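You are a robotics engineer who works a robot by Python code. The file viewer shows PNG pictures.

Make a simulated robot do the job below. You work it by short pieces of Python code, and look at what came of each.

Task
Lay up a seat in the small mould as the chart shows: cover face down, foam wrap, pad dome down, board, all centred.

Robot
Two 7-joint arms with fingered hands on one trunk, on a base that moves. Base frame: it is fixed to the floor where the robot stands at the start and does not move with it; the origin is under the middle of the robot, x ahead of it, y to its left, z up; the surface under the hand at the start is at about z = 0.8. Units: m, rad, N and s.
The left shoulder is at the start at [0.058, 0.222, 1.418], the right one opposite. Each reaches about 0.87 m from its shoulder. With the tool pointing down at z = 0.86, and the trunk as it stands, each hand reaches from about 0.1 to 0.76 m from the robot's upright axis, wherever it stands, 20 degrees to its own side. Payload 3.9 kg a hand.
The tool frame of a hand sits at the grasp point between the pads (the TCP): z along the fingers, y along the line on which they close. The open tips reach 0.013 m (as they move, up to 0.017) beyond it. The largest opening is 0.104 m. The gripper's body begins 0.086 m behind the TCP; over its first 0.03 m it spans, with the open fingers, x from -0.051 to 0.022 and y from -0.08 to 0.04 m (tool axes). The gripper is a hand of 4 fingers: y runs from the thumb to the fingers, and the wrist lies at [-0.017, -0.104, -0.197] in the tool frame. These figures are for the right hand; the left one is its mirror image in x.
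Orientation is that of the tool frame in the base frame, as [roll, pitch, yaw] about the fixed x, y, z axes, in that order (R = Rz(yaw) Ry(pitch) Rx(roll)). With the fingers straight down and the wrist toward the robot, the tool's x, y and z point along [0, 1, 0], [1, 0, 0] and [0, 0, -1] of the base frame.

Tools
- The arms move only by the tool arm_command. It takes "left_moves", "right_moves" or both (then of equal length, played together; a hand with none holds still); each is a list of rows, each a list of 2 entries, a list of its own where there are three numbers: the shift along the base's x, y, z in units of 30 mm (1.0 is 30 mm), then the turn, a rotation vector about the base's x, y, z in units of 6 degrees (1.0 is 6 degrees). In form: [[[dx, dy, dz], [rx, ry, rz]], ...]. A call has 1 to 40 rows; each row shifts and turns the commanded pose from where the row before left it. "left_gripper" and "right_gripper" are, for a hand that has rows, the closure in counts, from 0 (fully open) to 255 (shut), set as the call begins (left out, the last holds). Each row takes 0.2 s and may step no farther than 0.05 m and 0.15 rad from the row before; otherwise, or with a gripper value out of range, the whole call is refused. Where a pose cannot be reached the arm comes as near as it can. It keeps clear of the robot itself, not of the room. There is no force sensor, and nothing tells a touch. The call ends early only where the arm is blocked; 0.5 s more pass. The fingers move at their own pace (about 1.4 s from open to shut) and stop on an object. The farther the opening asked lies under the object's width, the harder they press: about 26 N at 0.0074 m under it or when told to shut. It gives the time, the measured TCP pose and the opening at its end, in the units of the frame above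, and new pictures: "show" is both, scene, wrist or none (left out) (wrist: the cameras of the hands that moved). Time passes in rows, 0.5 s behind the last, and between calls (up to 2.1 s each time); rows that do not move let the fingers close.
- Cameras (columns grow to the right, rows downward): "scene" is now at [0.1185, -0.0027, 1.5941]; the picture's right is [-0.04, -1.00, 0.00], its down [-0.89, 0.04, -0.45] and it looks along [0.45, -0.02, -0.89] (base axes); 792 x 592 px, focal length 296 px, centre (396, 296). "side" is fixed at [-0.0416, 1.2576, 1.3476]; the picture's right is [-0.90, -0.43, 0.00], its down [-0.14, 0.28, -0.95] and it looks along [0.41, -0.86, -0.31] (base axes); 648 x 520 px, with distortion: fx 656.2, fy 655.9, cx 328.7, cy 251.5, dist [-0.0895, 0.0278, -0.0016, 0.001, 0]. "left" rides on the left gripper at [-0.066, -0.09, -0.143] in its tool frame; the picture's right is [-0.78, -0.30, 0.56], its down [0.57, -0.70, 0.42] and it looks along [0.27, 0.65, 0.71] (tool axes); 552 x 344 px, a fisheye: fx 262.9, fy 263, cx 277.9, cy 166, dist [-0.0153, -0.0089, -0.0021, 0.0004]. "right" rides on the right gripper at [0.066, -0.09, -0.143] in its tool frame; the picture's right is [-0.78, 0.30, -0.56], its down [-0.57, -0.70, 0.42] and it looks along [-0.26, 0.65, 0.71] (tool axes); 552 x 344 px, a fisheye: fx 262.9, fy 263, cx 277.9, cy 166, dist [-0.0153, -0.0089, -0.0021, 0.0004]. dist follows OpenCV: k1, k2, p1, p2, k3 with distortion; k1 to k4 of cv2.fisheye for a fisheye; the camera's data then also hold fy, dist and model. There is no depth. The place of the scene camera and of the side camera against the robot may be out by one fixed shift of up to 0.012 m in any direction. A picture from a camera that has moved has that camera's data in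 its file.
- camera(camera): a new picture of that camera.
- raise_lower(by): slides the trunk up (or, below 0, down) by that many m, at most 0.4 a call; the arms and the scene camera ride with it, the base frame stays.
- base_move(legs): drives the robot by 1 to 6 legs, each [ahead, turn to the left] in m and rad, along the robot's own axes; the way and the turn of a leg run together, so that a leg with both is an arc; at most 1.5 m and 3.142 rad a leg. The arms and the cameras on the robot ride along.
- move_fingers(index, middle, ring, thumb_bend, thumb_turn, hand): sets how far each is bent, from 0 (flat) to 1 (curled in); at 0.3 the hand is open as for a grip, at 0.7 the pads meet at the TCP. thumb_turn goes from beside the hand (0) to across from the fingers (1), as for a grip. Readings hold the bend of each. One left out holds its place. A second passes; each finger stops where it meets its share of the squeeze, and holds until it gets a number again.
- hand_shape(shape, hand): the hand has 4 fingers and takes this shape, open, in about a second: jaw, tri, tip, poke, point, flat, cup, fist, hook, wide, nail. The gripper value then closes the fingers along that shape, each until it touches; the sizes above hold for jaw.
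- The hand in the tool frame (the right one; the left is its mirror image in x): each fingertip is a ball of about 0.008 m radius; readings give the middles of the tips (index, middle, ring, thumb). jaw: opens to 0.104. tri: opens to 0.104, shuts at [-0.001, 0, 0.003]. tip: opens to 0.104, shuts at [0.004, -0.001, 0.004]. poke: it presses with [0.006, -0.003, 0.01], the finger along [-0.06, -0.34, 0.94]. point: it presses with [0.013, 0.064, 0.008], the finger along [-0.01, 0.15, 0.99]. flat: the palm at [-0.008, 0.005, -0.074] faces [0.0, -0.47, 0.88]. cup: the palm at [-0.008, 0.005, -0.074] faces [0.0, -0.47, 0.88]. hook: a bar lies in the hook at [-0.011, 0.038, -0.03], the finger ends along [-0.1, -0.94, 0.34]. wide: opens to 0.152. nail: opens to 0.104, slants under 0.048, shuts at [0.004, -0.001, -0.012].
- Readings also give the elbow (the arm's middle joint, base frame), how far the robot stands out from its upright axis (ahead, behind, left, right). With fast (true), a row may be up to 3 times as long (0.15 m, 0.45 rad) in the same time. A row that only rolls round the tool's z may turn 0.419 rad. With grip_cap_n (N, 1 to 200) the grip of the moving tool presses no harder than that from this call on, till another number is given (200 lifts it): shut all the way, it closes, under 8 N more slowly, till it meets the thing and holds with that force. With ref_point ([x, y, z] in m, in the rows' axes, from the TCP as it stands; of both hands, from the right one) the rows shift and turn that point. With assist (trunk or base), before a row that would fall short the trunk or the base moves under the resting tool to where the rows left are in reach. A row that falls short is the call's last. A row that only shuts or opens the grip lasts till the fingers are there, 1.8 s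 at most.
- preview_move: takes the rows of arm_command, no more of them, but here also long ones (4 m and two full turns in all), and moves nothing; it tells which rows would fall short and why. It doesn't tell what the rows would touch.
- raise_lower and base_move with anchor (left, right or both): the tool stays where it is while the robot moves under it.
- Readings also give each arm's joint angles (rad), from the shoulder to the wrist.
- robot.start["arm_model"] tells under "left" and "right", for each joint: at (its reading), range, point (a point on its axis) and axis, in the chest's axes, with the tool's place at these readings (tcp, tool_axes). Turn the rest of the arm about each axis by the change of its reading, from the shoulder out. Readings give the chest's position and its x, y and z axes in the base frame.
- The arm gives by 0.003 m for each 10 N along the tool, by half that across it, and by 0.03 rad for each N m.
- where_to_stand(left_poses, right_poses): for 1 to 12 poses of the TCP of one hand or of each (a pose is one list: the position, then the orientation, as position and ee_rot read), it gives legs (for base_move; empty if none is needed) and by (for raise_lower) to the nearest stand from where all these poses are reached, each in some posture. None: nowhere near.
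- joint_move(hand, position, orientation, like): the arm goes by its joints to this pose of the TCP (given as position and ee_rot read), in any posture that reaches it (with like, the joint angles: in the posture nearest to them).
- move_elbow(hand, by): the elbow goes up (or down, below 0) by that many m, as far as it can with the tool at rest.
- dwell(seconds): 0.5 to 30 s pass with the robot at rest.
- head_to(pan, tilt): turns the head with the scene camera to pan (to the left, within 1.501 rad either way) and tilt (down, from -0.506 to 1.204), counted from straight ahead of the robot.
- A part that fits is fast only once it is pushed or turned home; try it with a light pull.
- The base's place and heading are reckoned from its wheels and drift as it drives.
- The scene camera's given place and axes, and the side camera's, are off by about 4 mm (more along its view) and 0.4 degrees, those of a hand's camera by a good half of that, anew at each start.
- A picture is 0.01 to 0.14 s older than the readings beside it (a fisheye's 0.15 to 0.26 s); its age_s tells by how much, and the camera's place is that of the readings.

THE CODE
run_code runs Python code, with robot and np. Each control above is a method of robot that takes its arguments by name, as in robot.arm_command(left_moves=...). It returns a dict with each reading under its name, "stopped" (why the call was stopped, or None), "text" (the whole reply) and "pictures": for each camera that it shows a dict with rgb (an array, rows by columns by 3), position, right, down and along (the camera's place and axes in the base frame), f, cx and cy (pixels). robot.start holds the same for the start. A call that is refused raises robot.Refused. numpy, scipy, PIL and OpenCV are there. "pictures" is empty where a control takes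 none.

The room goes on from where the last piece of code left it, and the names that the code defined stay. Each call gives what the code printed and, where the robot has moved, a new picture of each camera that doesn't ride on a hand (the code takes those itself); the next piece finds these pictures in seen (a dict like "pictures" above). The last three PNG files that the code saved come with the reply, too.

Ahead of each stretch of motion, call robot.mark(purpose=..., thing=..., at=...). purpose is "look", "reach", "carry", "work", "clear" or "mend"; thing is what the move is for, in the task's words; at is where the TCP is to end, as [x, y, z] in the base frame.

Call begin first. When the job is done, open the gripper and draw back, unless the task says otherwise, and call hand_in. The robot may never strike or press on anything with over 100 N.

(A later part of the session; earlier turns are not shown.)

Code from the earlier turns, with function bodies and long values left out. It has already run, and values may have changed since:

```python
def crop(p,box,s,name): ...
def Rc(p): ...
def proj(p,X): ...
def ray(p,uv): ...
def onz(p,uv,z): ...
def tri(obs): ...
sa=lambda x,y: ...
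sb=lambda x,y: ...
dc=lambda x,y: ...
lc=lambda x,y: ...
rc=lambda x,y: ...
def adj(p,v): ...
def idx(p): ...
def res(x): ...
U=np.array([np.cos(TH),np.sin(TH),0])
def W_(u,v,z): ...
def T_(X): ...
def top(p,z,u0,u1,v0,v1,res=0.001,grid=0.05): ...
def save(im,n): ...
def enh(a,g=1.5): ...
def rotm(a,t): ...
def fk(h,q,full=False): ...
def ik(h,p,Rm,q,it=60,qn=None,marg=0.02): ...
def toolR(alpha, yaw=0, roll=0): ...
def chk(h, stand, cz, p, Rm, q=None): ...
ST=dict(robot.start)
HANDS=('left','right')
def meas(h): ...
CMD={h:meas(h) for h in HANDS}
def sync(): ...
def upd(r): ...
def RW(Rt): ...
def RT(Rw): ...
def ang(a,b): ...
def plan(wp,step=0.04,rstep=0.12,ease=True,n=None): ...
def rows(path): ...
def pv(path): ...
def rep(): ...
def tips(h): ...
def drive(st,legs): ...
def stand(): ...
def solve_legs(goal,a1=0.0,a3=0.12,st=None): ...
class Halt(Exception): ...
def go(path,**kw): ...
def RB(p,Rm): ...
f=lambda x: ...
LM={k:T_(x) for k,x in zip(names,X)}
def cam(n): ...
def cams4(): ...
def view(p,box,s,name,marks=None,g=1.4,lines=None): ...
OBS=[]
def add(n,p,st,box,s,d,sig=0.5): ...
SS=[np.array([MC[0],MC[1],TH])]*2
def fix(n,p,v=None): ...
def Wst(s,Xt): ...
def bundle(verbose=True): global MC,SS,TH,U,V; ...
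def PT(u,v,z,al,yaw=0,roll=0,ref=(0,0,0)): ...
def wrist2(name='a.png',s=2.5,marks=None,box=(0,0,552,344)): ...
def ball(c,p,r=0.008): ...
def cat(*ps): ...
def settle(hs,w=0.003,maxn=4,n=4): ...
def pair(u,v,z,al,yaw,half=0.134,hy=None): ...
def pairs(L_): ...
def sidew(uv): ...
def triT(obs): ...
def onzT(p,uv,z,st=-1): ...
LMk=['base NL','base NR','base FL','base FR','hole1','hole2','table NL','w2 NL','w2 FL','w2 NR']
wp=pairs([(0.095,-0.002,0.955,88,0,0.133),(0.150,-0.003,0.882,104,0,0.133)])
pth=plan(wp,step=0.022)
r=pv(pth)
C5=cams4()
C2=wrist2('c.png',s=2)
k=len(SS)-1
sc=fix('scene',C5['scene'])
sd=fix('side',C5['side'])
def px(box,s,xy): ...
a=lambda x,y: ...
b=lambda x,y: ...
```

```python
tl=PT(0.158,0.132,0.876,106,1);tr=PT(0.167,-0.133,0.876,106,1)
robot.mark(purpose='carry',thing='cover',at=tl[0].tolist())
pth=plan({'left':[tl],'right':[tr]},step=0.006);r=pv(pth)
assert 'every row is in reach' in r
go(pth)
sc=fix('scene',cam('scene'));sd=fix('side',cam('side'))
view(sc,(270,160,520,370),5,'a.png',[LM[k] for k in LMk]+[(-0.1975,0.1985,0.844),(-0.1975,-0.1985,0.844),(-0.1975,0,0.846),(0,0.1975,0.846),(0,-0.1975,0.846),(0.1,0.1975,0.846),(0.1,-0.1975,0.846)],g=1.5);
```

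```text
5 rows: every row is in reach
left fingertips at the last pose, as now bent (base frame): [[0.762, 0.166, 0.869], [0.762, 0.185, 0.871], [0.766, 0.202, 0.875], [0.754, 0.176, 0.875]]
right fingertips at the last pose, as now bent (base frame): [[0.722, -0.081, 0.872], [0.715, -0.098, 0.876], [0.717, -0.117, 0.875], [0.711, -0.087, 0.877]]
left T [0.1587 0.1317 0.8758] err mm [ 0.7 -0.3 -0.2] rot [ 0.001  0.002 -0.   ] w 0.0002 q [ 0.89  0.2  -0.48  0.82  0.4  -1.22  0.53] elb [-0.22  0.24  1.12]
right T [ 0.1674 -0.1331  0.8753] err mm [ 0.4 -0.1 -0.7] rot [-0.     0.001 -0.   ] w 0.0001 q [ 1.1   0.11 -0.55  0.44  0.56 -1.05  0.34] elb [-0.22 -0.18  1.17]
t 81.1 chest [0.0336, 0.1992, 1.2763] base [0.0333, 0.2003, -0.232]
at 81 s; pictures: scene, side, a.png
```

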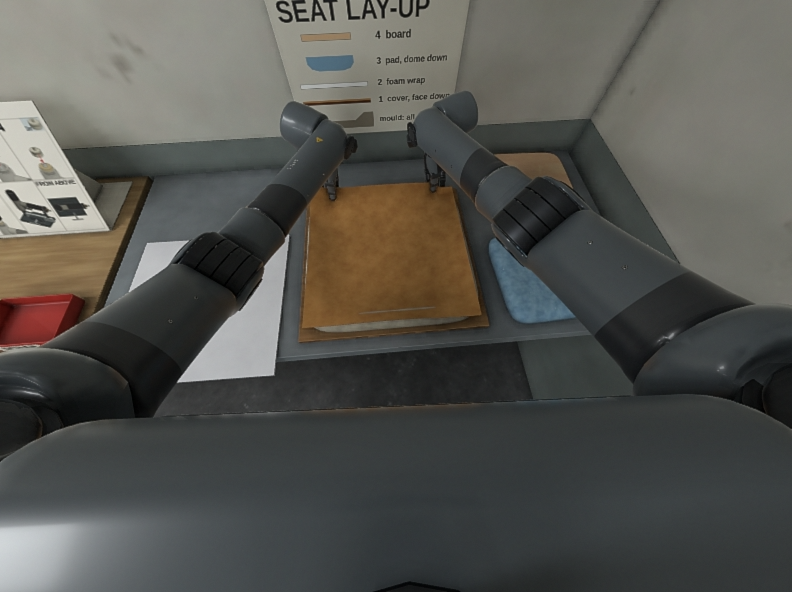

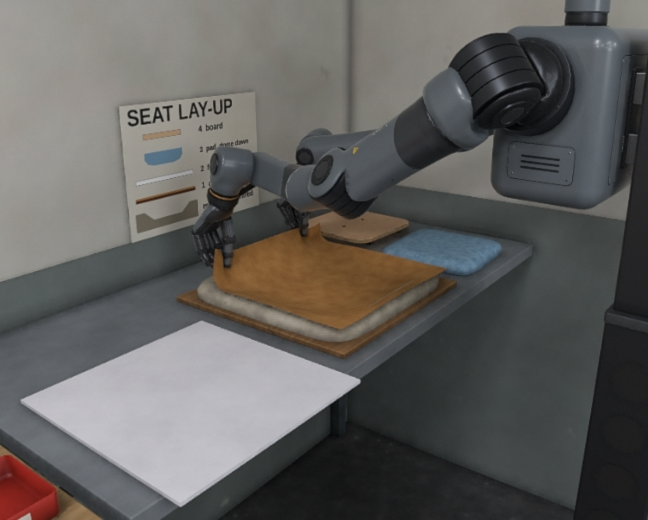

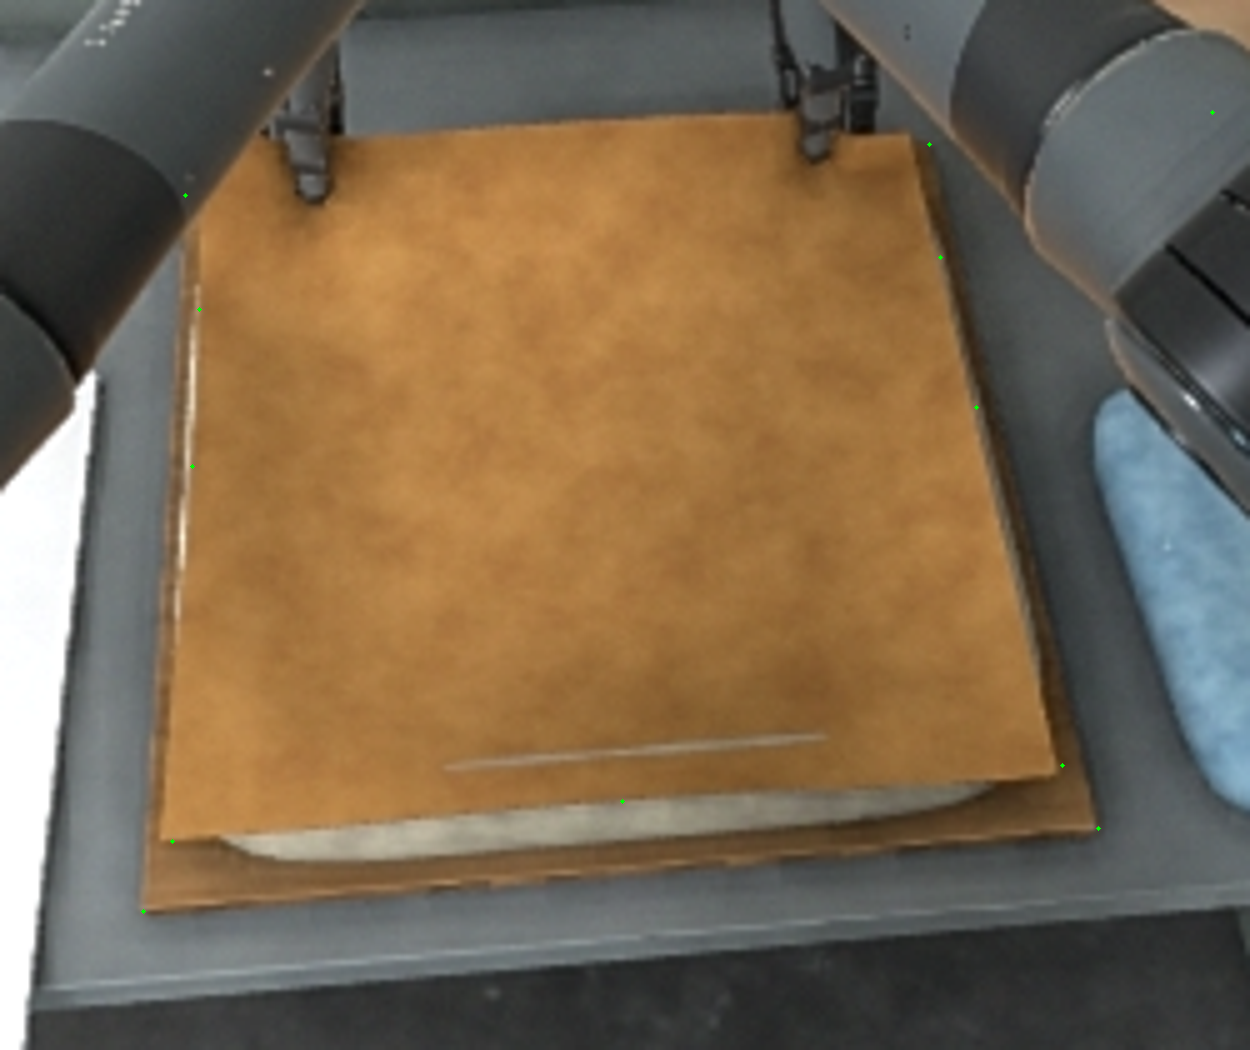

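```python
robot.mark(purpose='clear',thing='cover',at=CMD['left'][0].tolist())
go({h:[CMD[h]] for h in HANDS},left_gripper=0,right_gripper=0)
print(ST['left_bend'],ST['right_bend'],tips('left'),tips('right'))
sd=fix('side',cam('side'));view(sd,(160,160,540,400),4.5,'b.png',g=1.5);
C2=wrist2('c.png',s=2)
```

```text
left T [0.1588 0.132  0.8753] err mm [ 0.8  0.  -0.7] rot [ 0.001  0.002 -0.   ] w 0.0947 q [ 0.89  0.2  -0.48  0.82  0.4  -1.22  0.53] elb [-0.22  0.24  1.12]
right T [ 0.1678 -0.1332  0.8758] err mm [ 0.8 -0.2 -0.2] rot [-0.     0.001 -0.   ] w 0.0966 q [ 1.1   0.11 -0.55  0.44  0.56 -1.05  0.34] elb [-0.22 -0.18  1.17]
t 86.2 chest [0.0336, 0.1991, 1.2763] base [0.0333, 0.2003, -0.232]
[0.3, 0.3, 0.3, 0.35, 0.98] [0.3, 0.3, 0.3, 0.36, 0.98] [[0.2147 0.1207 0.8568]
 [0.2141 0.1443 0.8557]
 [0.2153 0.1675 0.8589]
 [0.1011 0.1312 0.8911]] [[ 0.2233 -0.1202  0.8572]
 [ 0.2247 -0.1432  0.8551]
 [ 0.2256 -0.1674  0.8583]
 [ 0.1098 -0.1339  0.8916]]
at 88 s; pictures: scene, side, b.png, c.png
```

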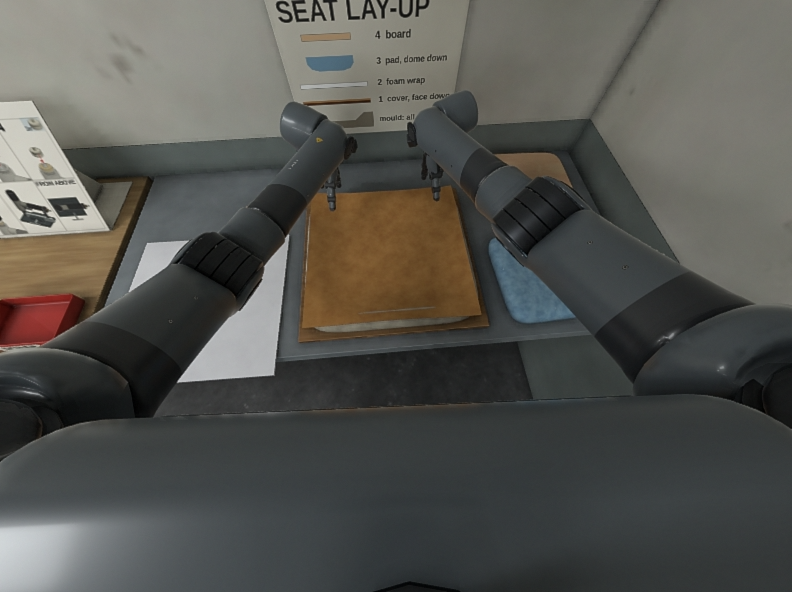

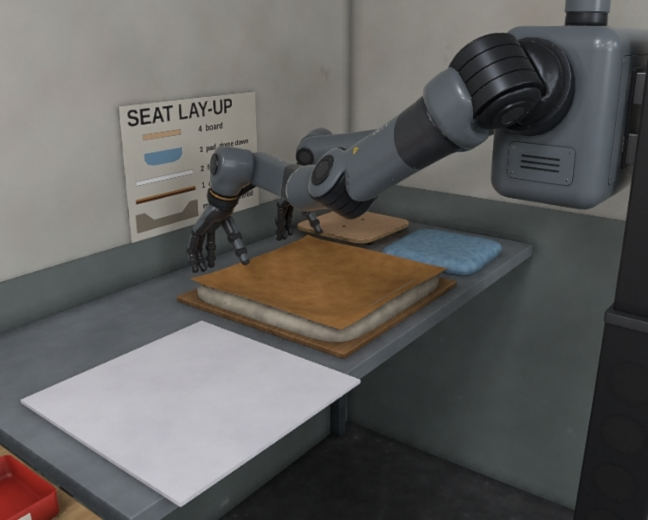

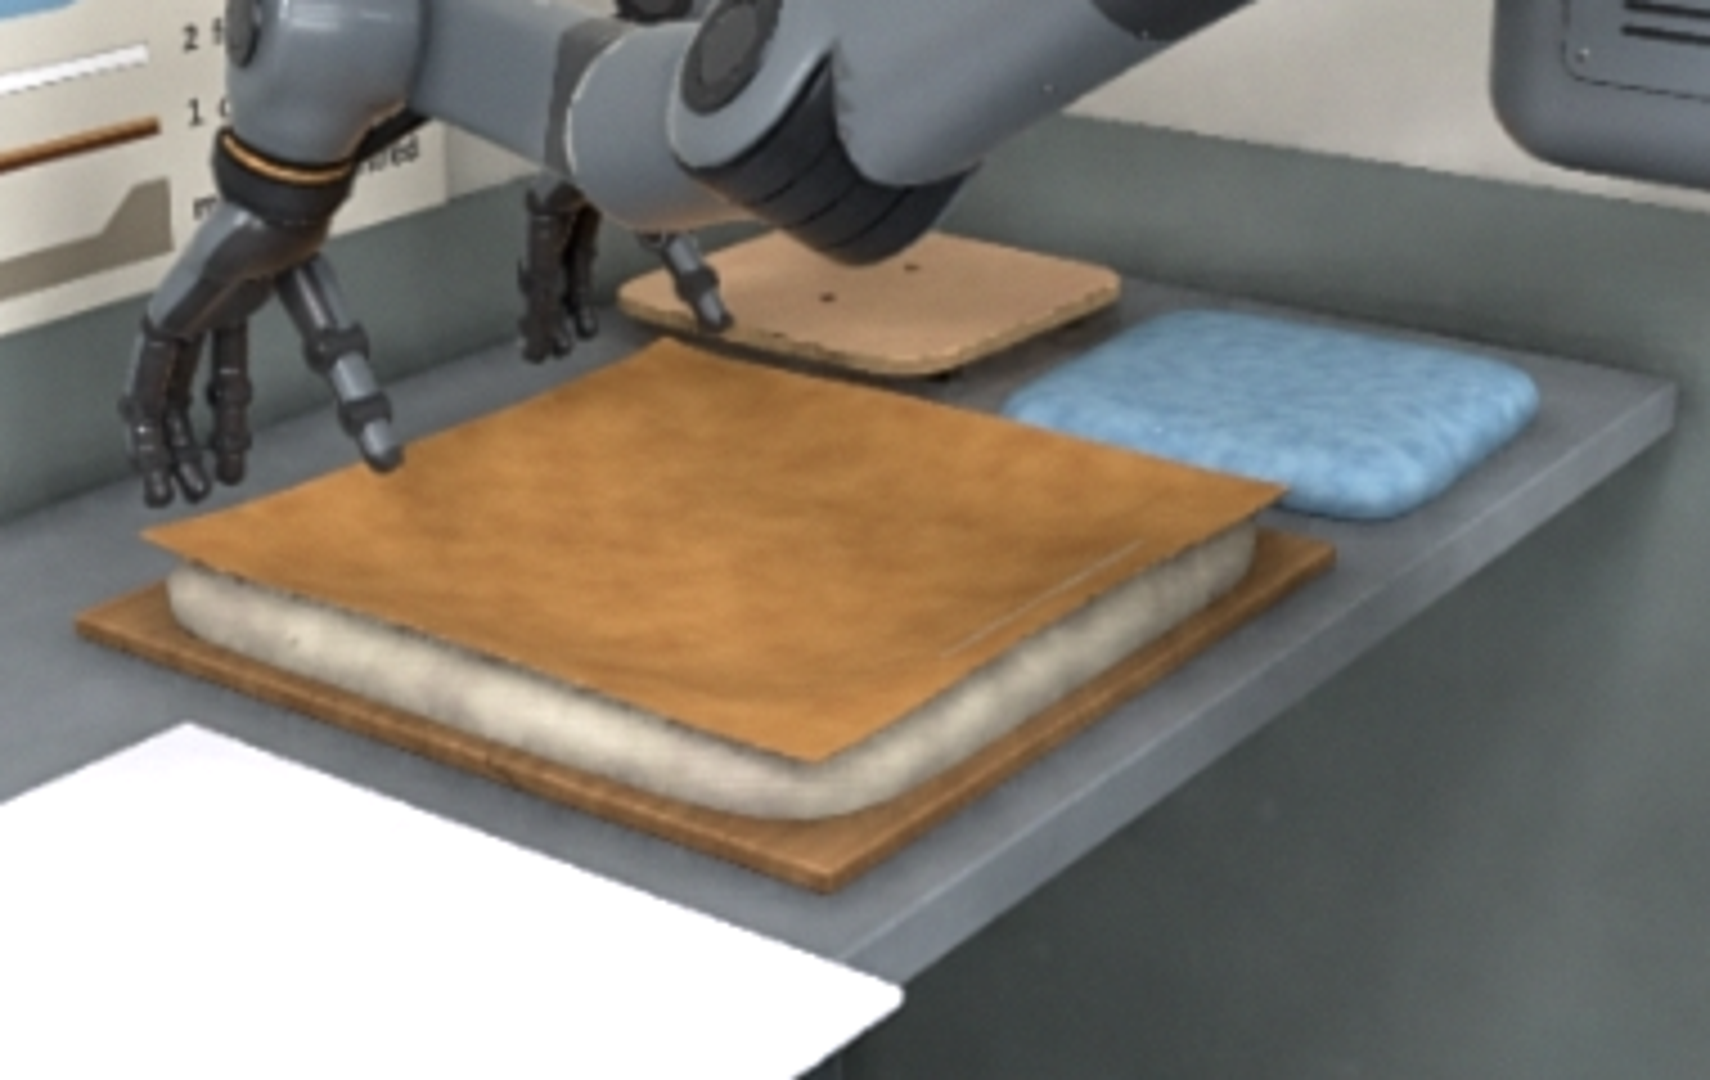

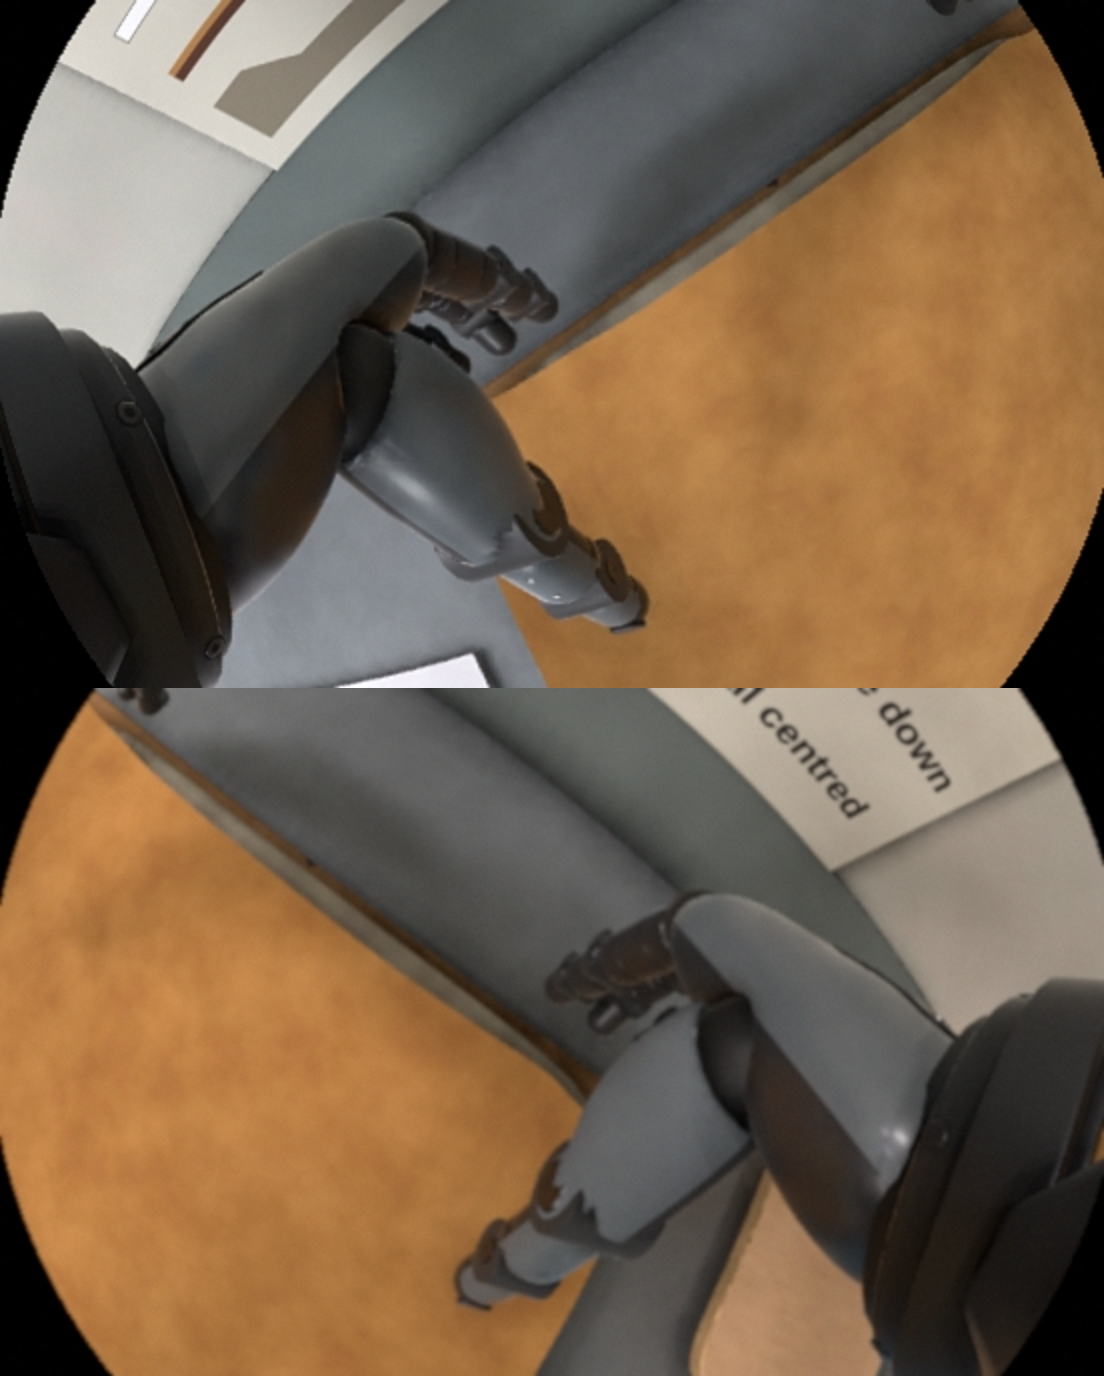

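```python
up={h:(CMD[h][0]+np.array([0,0,0.045])-0.004*U,CMD[h][1]) for h in HANDS}
wp={'left':[up['left'],RB([0.58,0.13,0.97],toolR(75,0)),RB([0.44,0.16,0.96],toolR(42,-5))],
    'right':[up['right'],RB([0.57,-0.13,0.97],toolR(75,0)),RB([0.42,-0.11,0.96],toolR(42,-5))]}
robot.mark(purpose='clear',thing='cover',at=wp['left'][-1][0].tolist())
pth=plan(wp,step=0.04);r=pv(pth)
assert 'every row is in reach' in r
go(pth)
C6=cams4();sc=fix('scene',C6['scene']);sd=fix('side',C6['side'])
view(sc,(270,160,520,370),5,'a.png',[LM[k] for k in LMk],g=1.5)
view(sd,(160,160,540,400),4.5,'b.png',g=1.5);
C2=wrist2('c.png',s=2)
```

```text
12 rows: every row is in reach
left fingertips at the last pose, as now bent (base frame): [[0.534, 0.23, 1.001], [0.542, 0.252, 1.0], [0.547, 0.276, 1.003], [0.461, 0.267, 0.914]]
right fingertips at the last pose, as now bent (base frame): [[0.461, -0.005, 1.001], [0.455, -0.027, 1.001], [0.446, -0.049, 1.003], [0.38, 0.009, 0.914]]
left T [-0.1114  0.1653  0.9583] err mm [ 2.8  1.5 -1.7] rot [ 0.002  0.003 -0.001] w 0.0947 q [-0.62  0.48 -0.36  2.12 -1.72 -0.29  1.96] elb [-0.63  0.36  1.05]
right T [-0.1454 -0.1052  0.9583] err mm [ 1.9 -0.3 -1.7] rot [-0.001  0.003  0.004] w 0.0966 q [-0.44  0.52 -0.78  2.09 -1.53 -0.85  1.7 ] elb [-0.62 -0.32  1.03]
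t 90.9 chest [0.0325, 0.1973, 1.276] base [0.0333, 0.2003, -0.232]
at 93 s; pictures: scene, side, a.png, b.png, c.png
```

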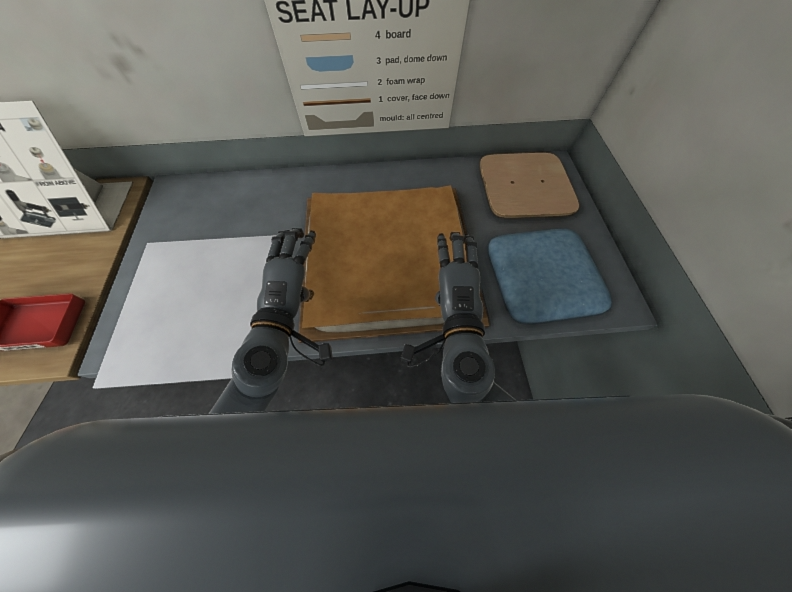

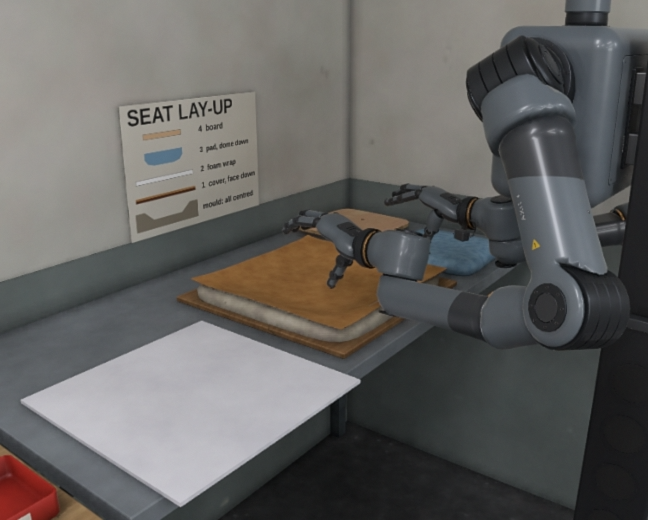

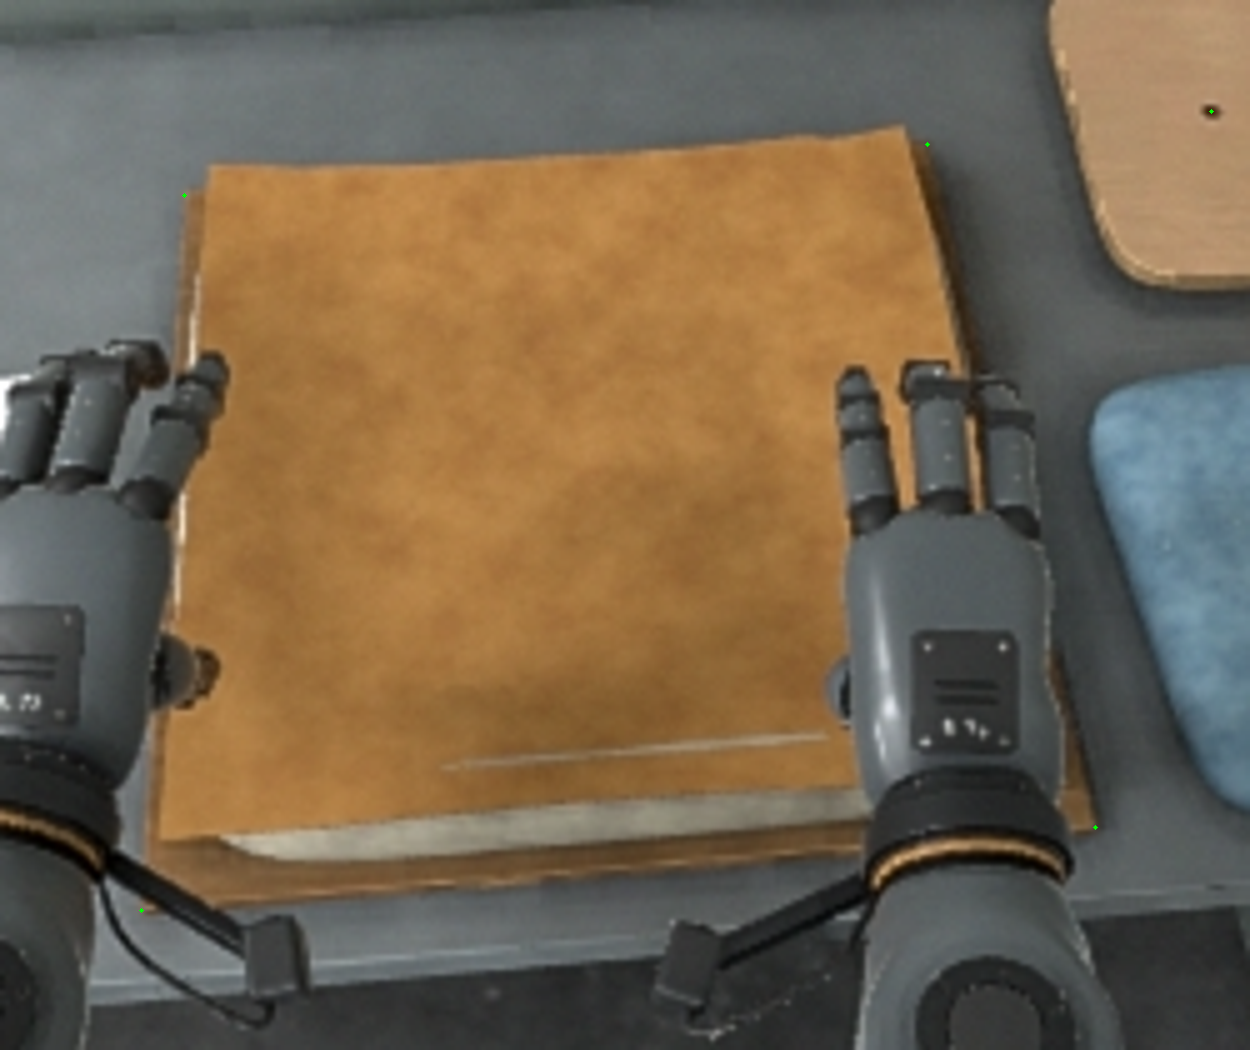

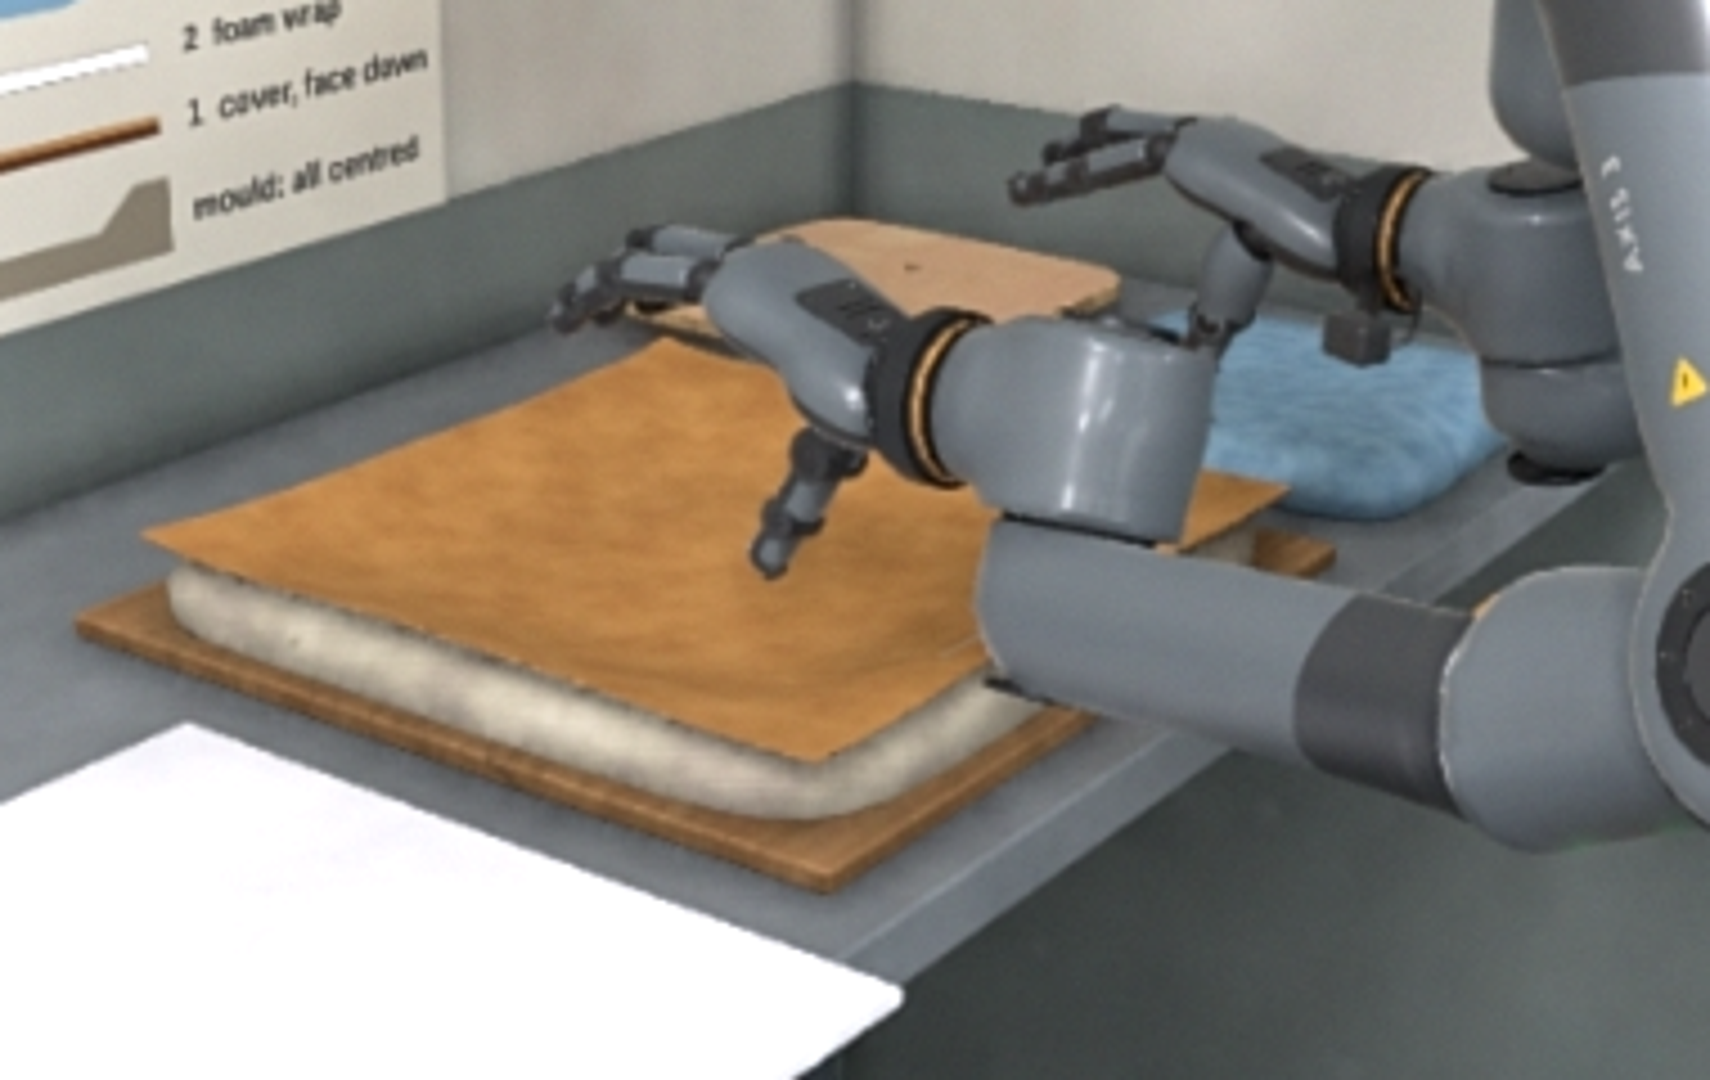

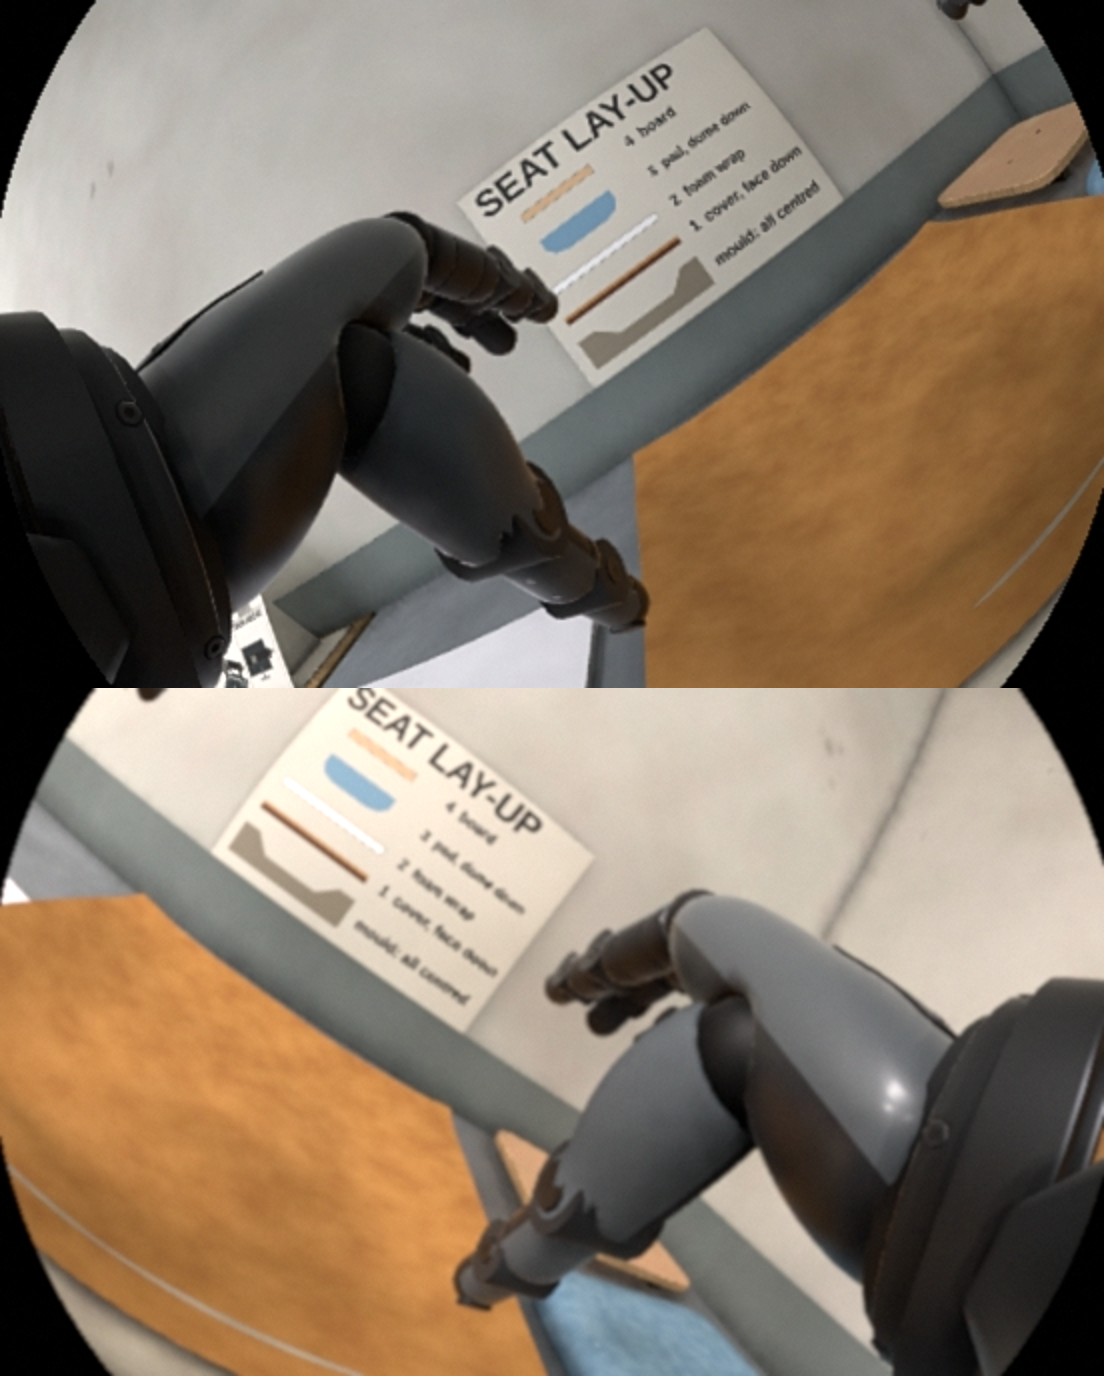

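```python
a=lambda x,y:(sc,px((270,160),5,(x,y)),-1);b=lambda x,y:(sd,px((160,160),4.5,(x,y)),0)
l=lambda x,y:(C2['left'],px((0,0),2,(x,y)),-1);rr=lambda x,y:(C2['right'],px((0,0),2,(x,y-688)),-1)
cs=[triT(o)[0] for o in([a(161,839),b(812,762)],[a(1056,773),b(1289,487)],[a(904,126),b(664,338),l(927,222),rr(451,1108)],[a(210,166),b(141,535),l(634,455),rr(145,894)])]
print(np.array(cs),np.mean(cs,0))
A2=(-0.725,0.42,5)
legs=solve_legs(A2,a1=-0.10,a3=0.10);print(legs)
robot.mark(purpose='reach',thing='foam wrap',at=W_(-0.26,0.585,0.81).tolist())
r=upd(robot.base_move(legs=legs));sync();print(stand());rep()
C7=cams4();sc=fix('scene',C7['scene'])
view(sc,(280,130,760,330),3.7,'a.png',[LM[k] for k in LMk],g=1.3)
C2=wrist2('c.png',s=2.5,marks=[LM[k] for k in LMk])
import os;os.remove('b.png')
```

```text
[[-0.197   0.2017  0.848 ]
 [-0.2021 -0.1946  0.8472]
 [ 0.1904 -0.1935  0.8536]
 [ 0.1975  0.1935  0.8515]] [-0.0028  0.0018  0.8501]
[[-0.1, 2.008875209251215], [0.42113164792559404, 0.0], [0.1, -1.8727901507391638]]
[-0.709   0.4163  5.5681]
left T [-0.2862  0.6181  0.9595] err mm [0. 0. 0.] rot [0. 0. 0.] w 0.0947 q [-0.62  0.48 -0.36  2.12 -1.71 -0.29  1.96] elb [-0.83  0.74  1.06]
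right T [-0.2812  0.3483  0.9563] err mm [0. 0. 0.] rot [0. 0. 0.] w 0.0966 q [-0.44  0.52 -0.78  2.09 -1.53 -0.85  1.7 ] elb [-0.72  0.07  1.03]
t 105.4 chest [-0.0418, 0.6086, 1.2761] base [-0.0406, 0.6114, -0.086]
at 107 s; pictures: scene, side, a.png, c.png
```

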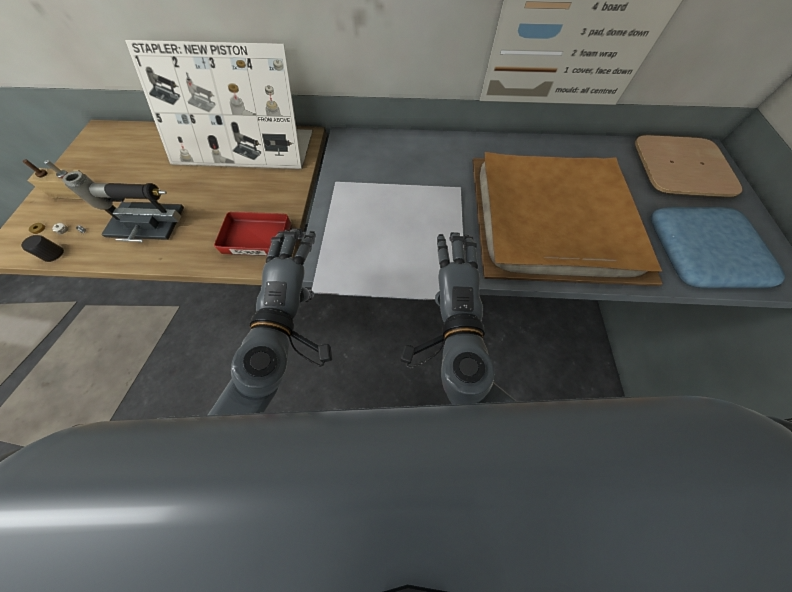

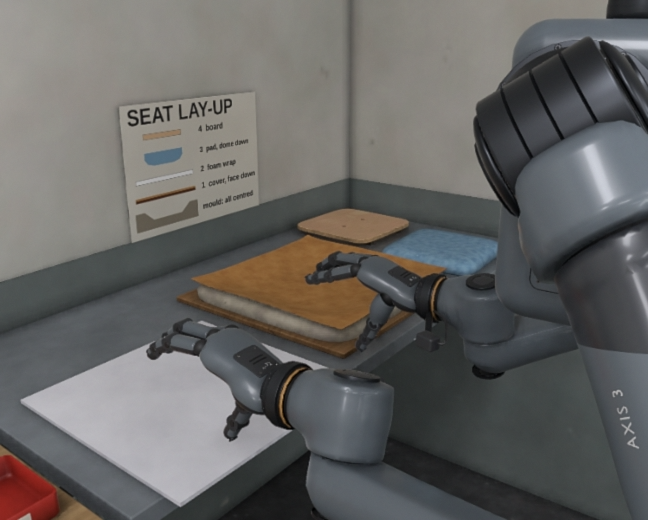

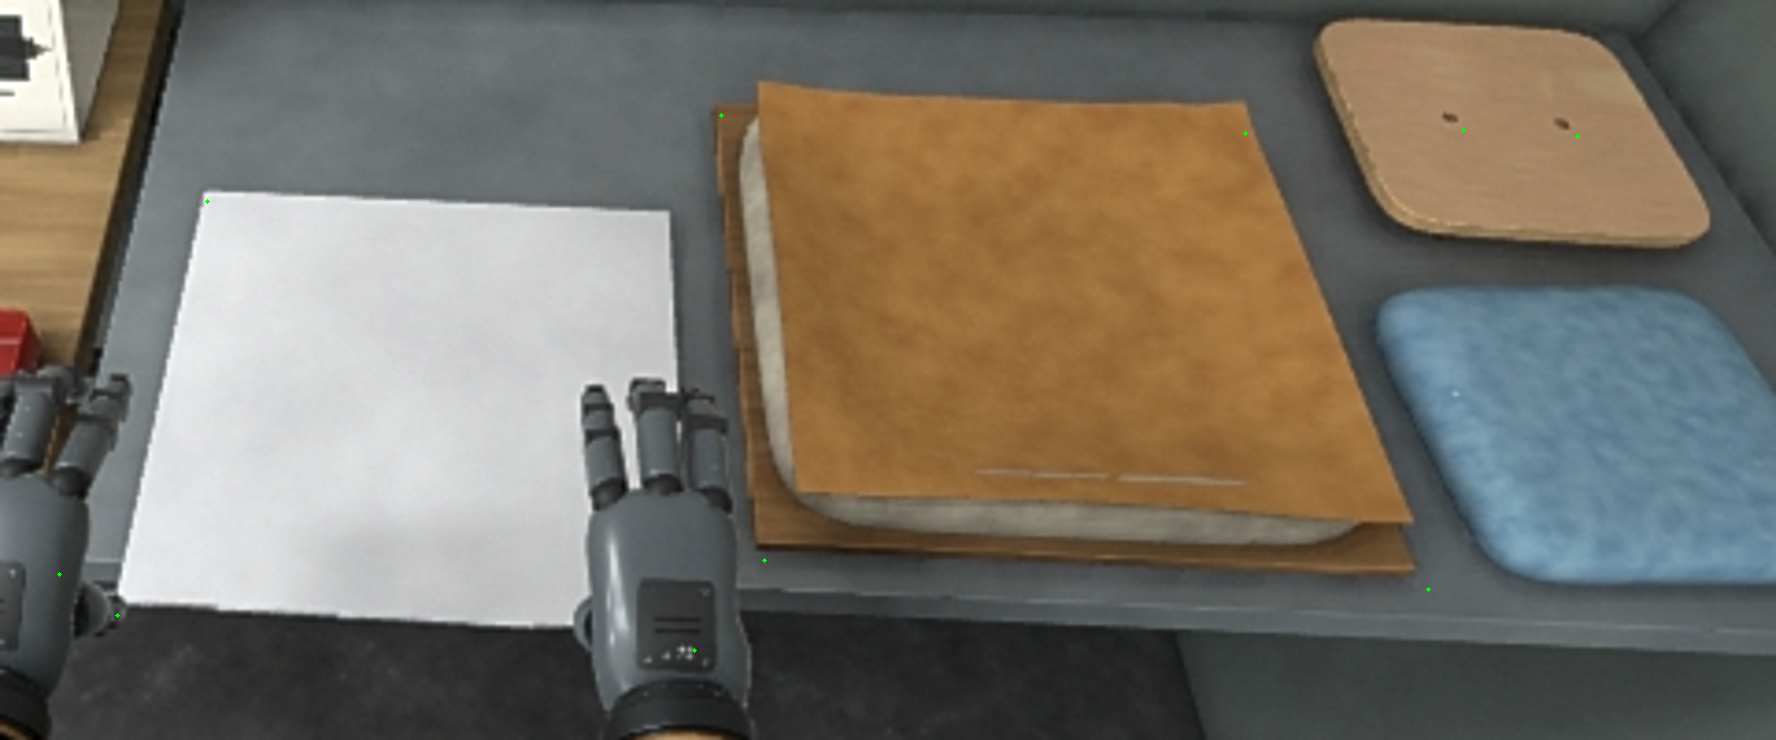

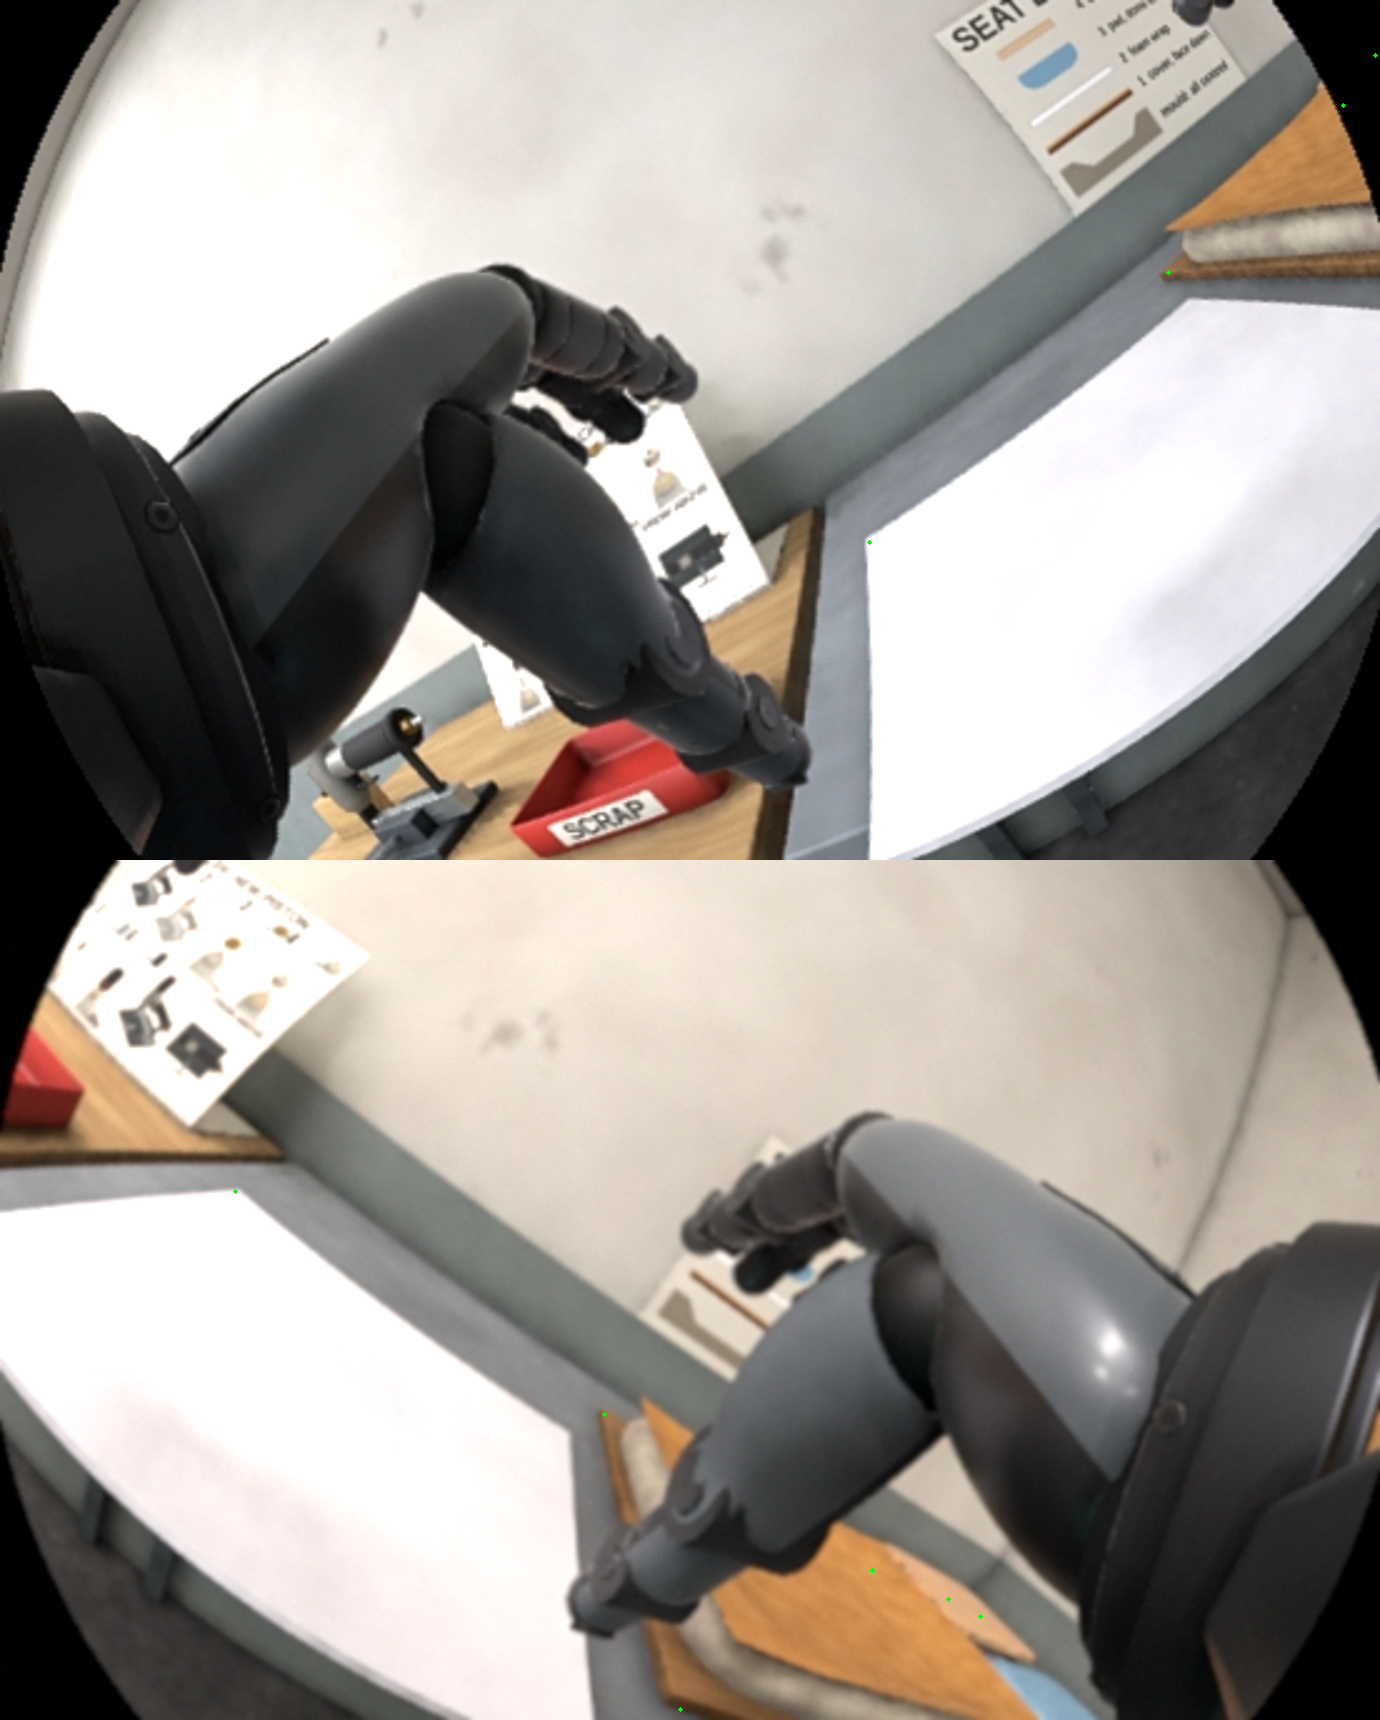

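```python
SS.append(SS[-1].copy());k=len(SS)-1
add('scene',C7['scene'],k,(280,130),3.7,{'base NL':(755,543),'base NR':(1413,569),'base FL':(714,105),'hole1':(1450,118),'hole2':(1563,124),'w2 FL':(204,191),'w2 NL':(118,601)})
add('left',C7['left'],k,(0,0),2.5,{'w2 FL':(865,539),'base FL':(1161,271)},0.7)
add('right',C7['right'],k,(0,-344),2.5,{'w2 FL':(233,1188),'base FL':(600,1409),'base NL':(661,1697)},0.7)
bundle(False);print(SS[-1],stand(),{k:LM[k] for k in('w2 NL','w2 NR','w2 FL')})
wp=pairs([(-0.305,0.465,0.87,34,-0.8,0.127),(-0.297,0.4595,0.812,30,-0.8,0.125),(-0.2615,0.4595,0.807,30,-0.8,0.125)])
robot.mark(purpose='reach',thing='foam wrap',at=wp['left'][-1][0].tolist())
pth=plan(wp,step=0.025);r=pv(pth)
assert 'every row is in reach' in r
go(pth,left_gripper=90,right_gripper=90)
print(tips('left'),tips('right'))
C2=wrist2(box=(150,50,450,300),s=3.5)
```

```text
[ 0.5958  0.0746 -0.1798] [-0.7221  0.4144  5.3745] {'w2 NL': array([-0.2805,  0.6491,  0.807 ]), 'w2 NR': array([-0.2859,  0.2692,  0.8065]), 'w2 FL': array([0.0969, 0.6445, 0.8076])}
9 rows: every row is in reach
left fingertips at the last pose, as now bent (base frame): [[0.473, 0.678, 0.856], [0.478, 0.7, 0.856], [0.48, 0.725, 0.858], [0.416, 0.702, 0.754]]
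right fingertips at the last pose, as now bent (base frame): [[0.431, 0.455, 0.859], [0.428, 0.432, 0.859], [0.42, 0.409, 0.861], [0.368, 0.455, 0.757]]
left T [-0.2604  0.5852  0.8074] err mm [-0.7  0.7  0.4] rot [ 0.004 -0.003  0.003] w 0.0679 q [-0.17  0.51 -0.69  1.36 -2.22 -0.87  2.69] elb [-0.71  0.76  1.02]
right T [-0.263   0.3327  0.8088] err mm [ 0.2 -1.8  1.8] rot [ 0.003 -0.003  0.005] w 0.0683 q [-0.15  0.45 -0.87  1.35 -1.93 -1.12  2.41] elb [-0.65  0.09  1.01]
t 109.7 chest [-0.0421, 0.6083, 1.2762] base [-0.0406, 0.6114, -0.086]
[[-0.2362  0.5739  0.8414]
 [-0.2359  0.5964  0.842 ]
 [-0.2387  0.6179  0.8446]
 [-0.2791  0.5853  0.7686]] [[-0.2381  0.3433  0.8419]
 [-0.2392  0.3211  0.8433]
 [-0.2427  0.2987  0.8454]
 [-0.2811  0.3323  0.771 ]]
at 110 s; pictures: scene, side, a.png
```

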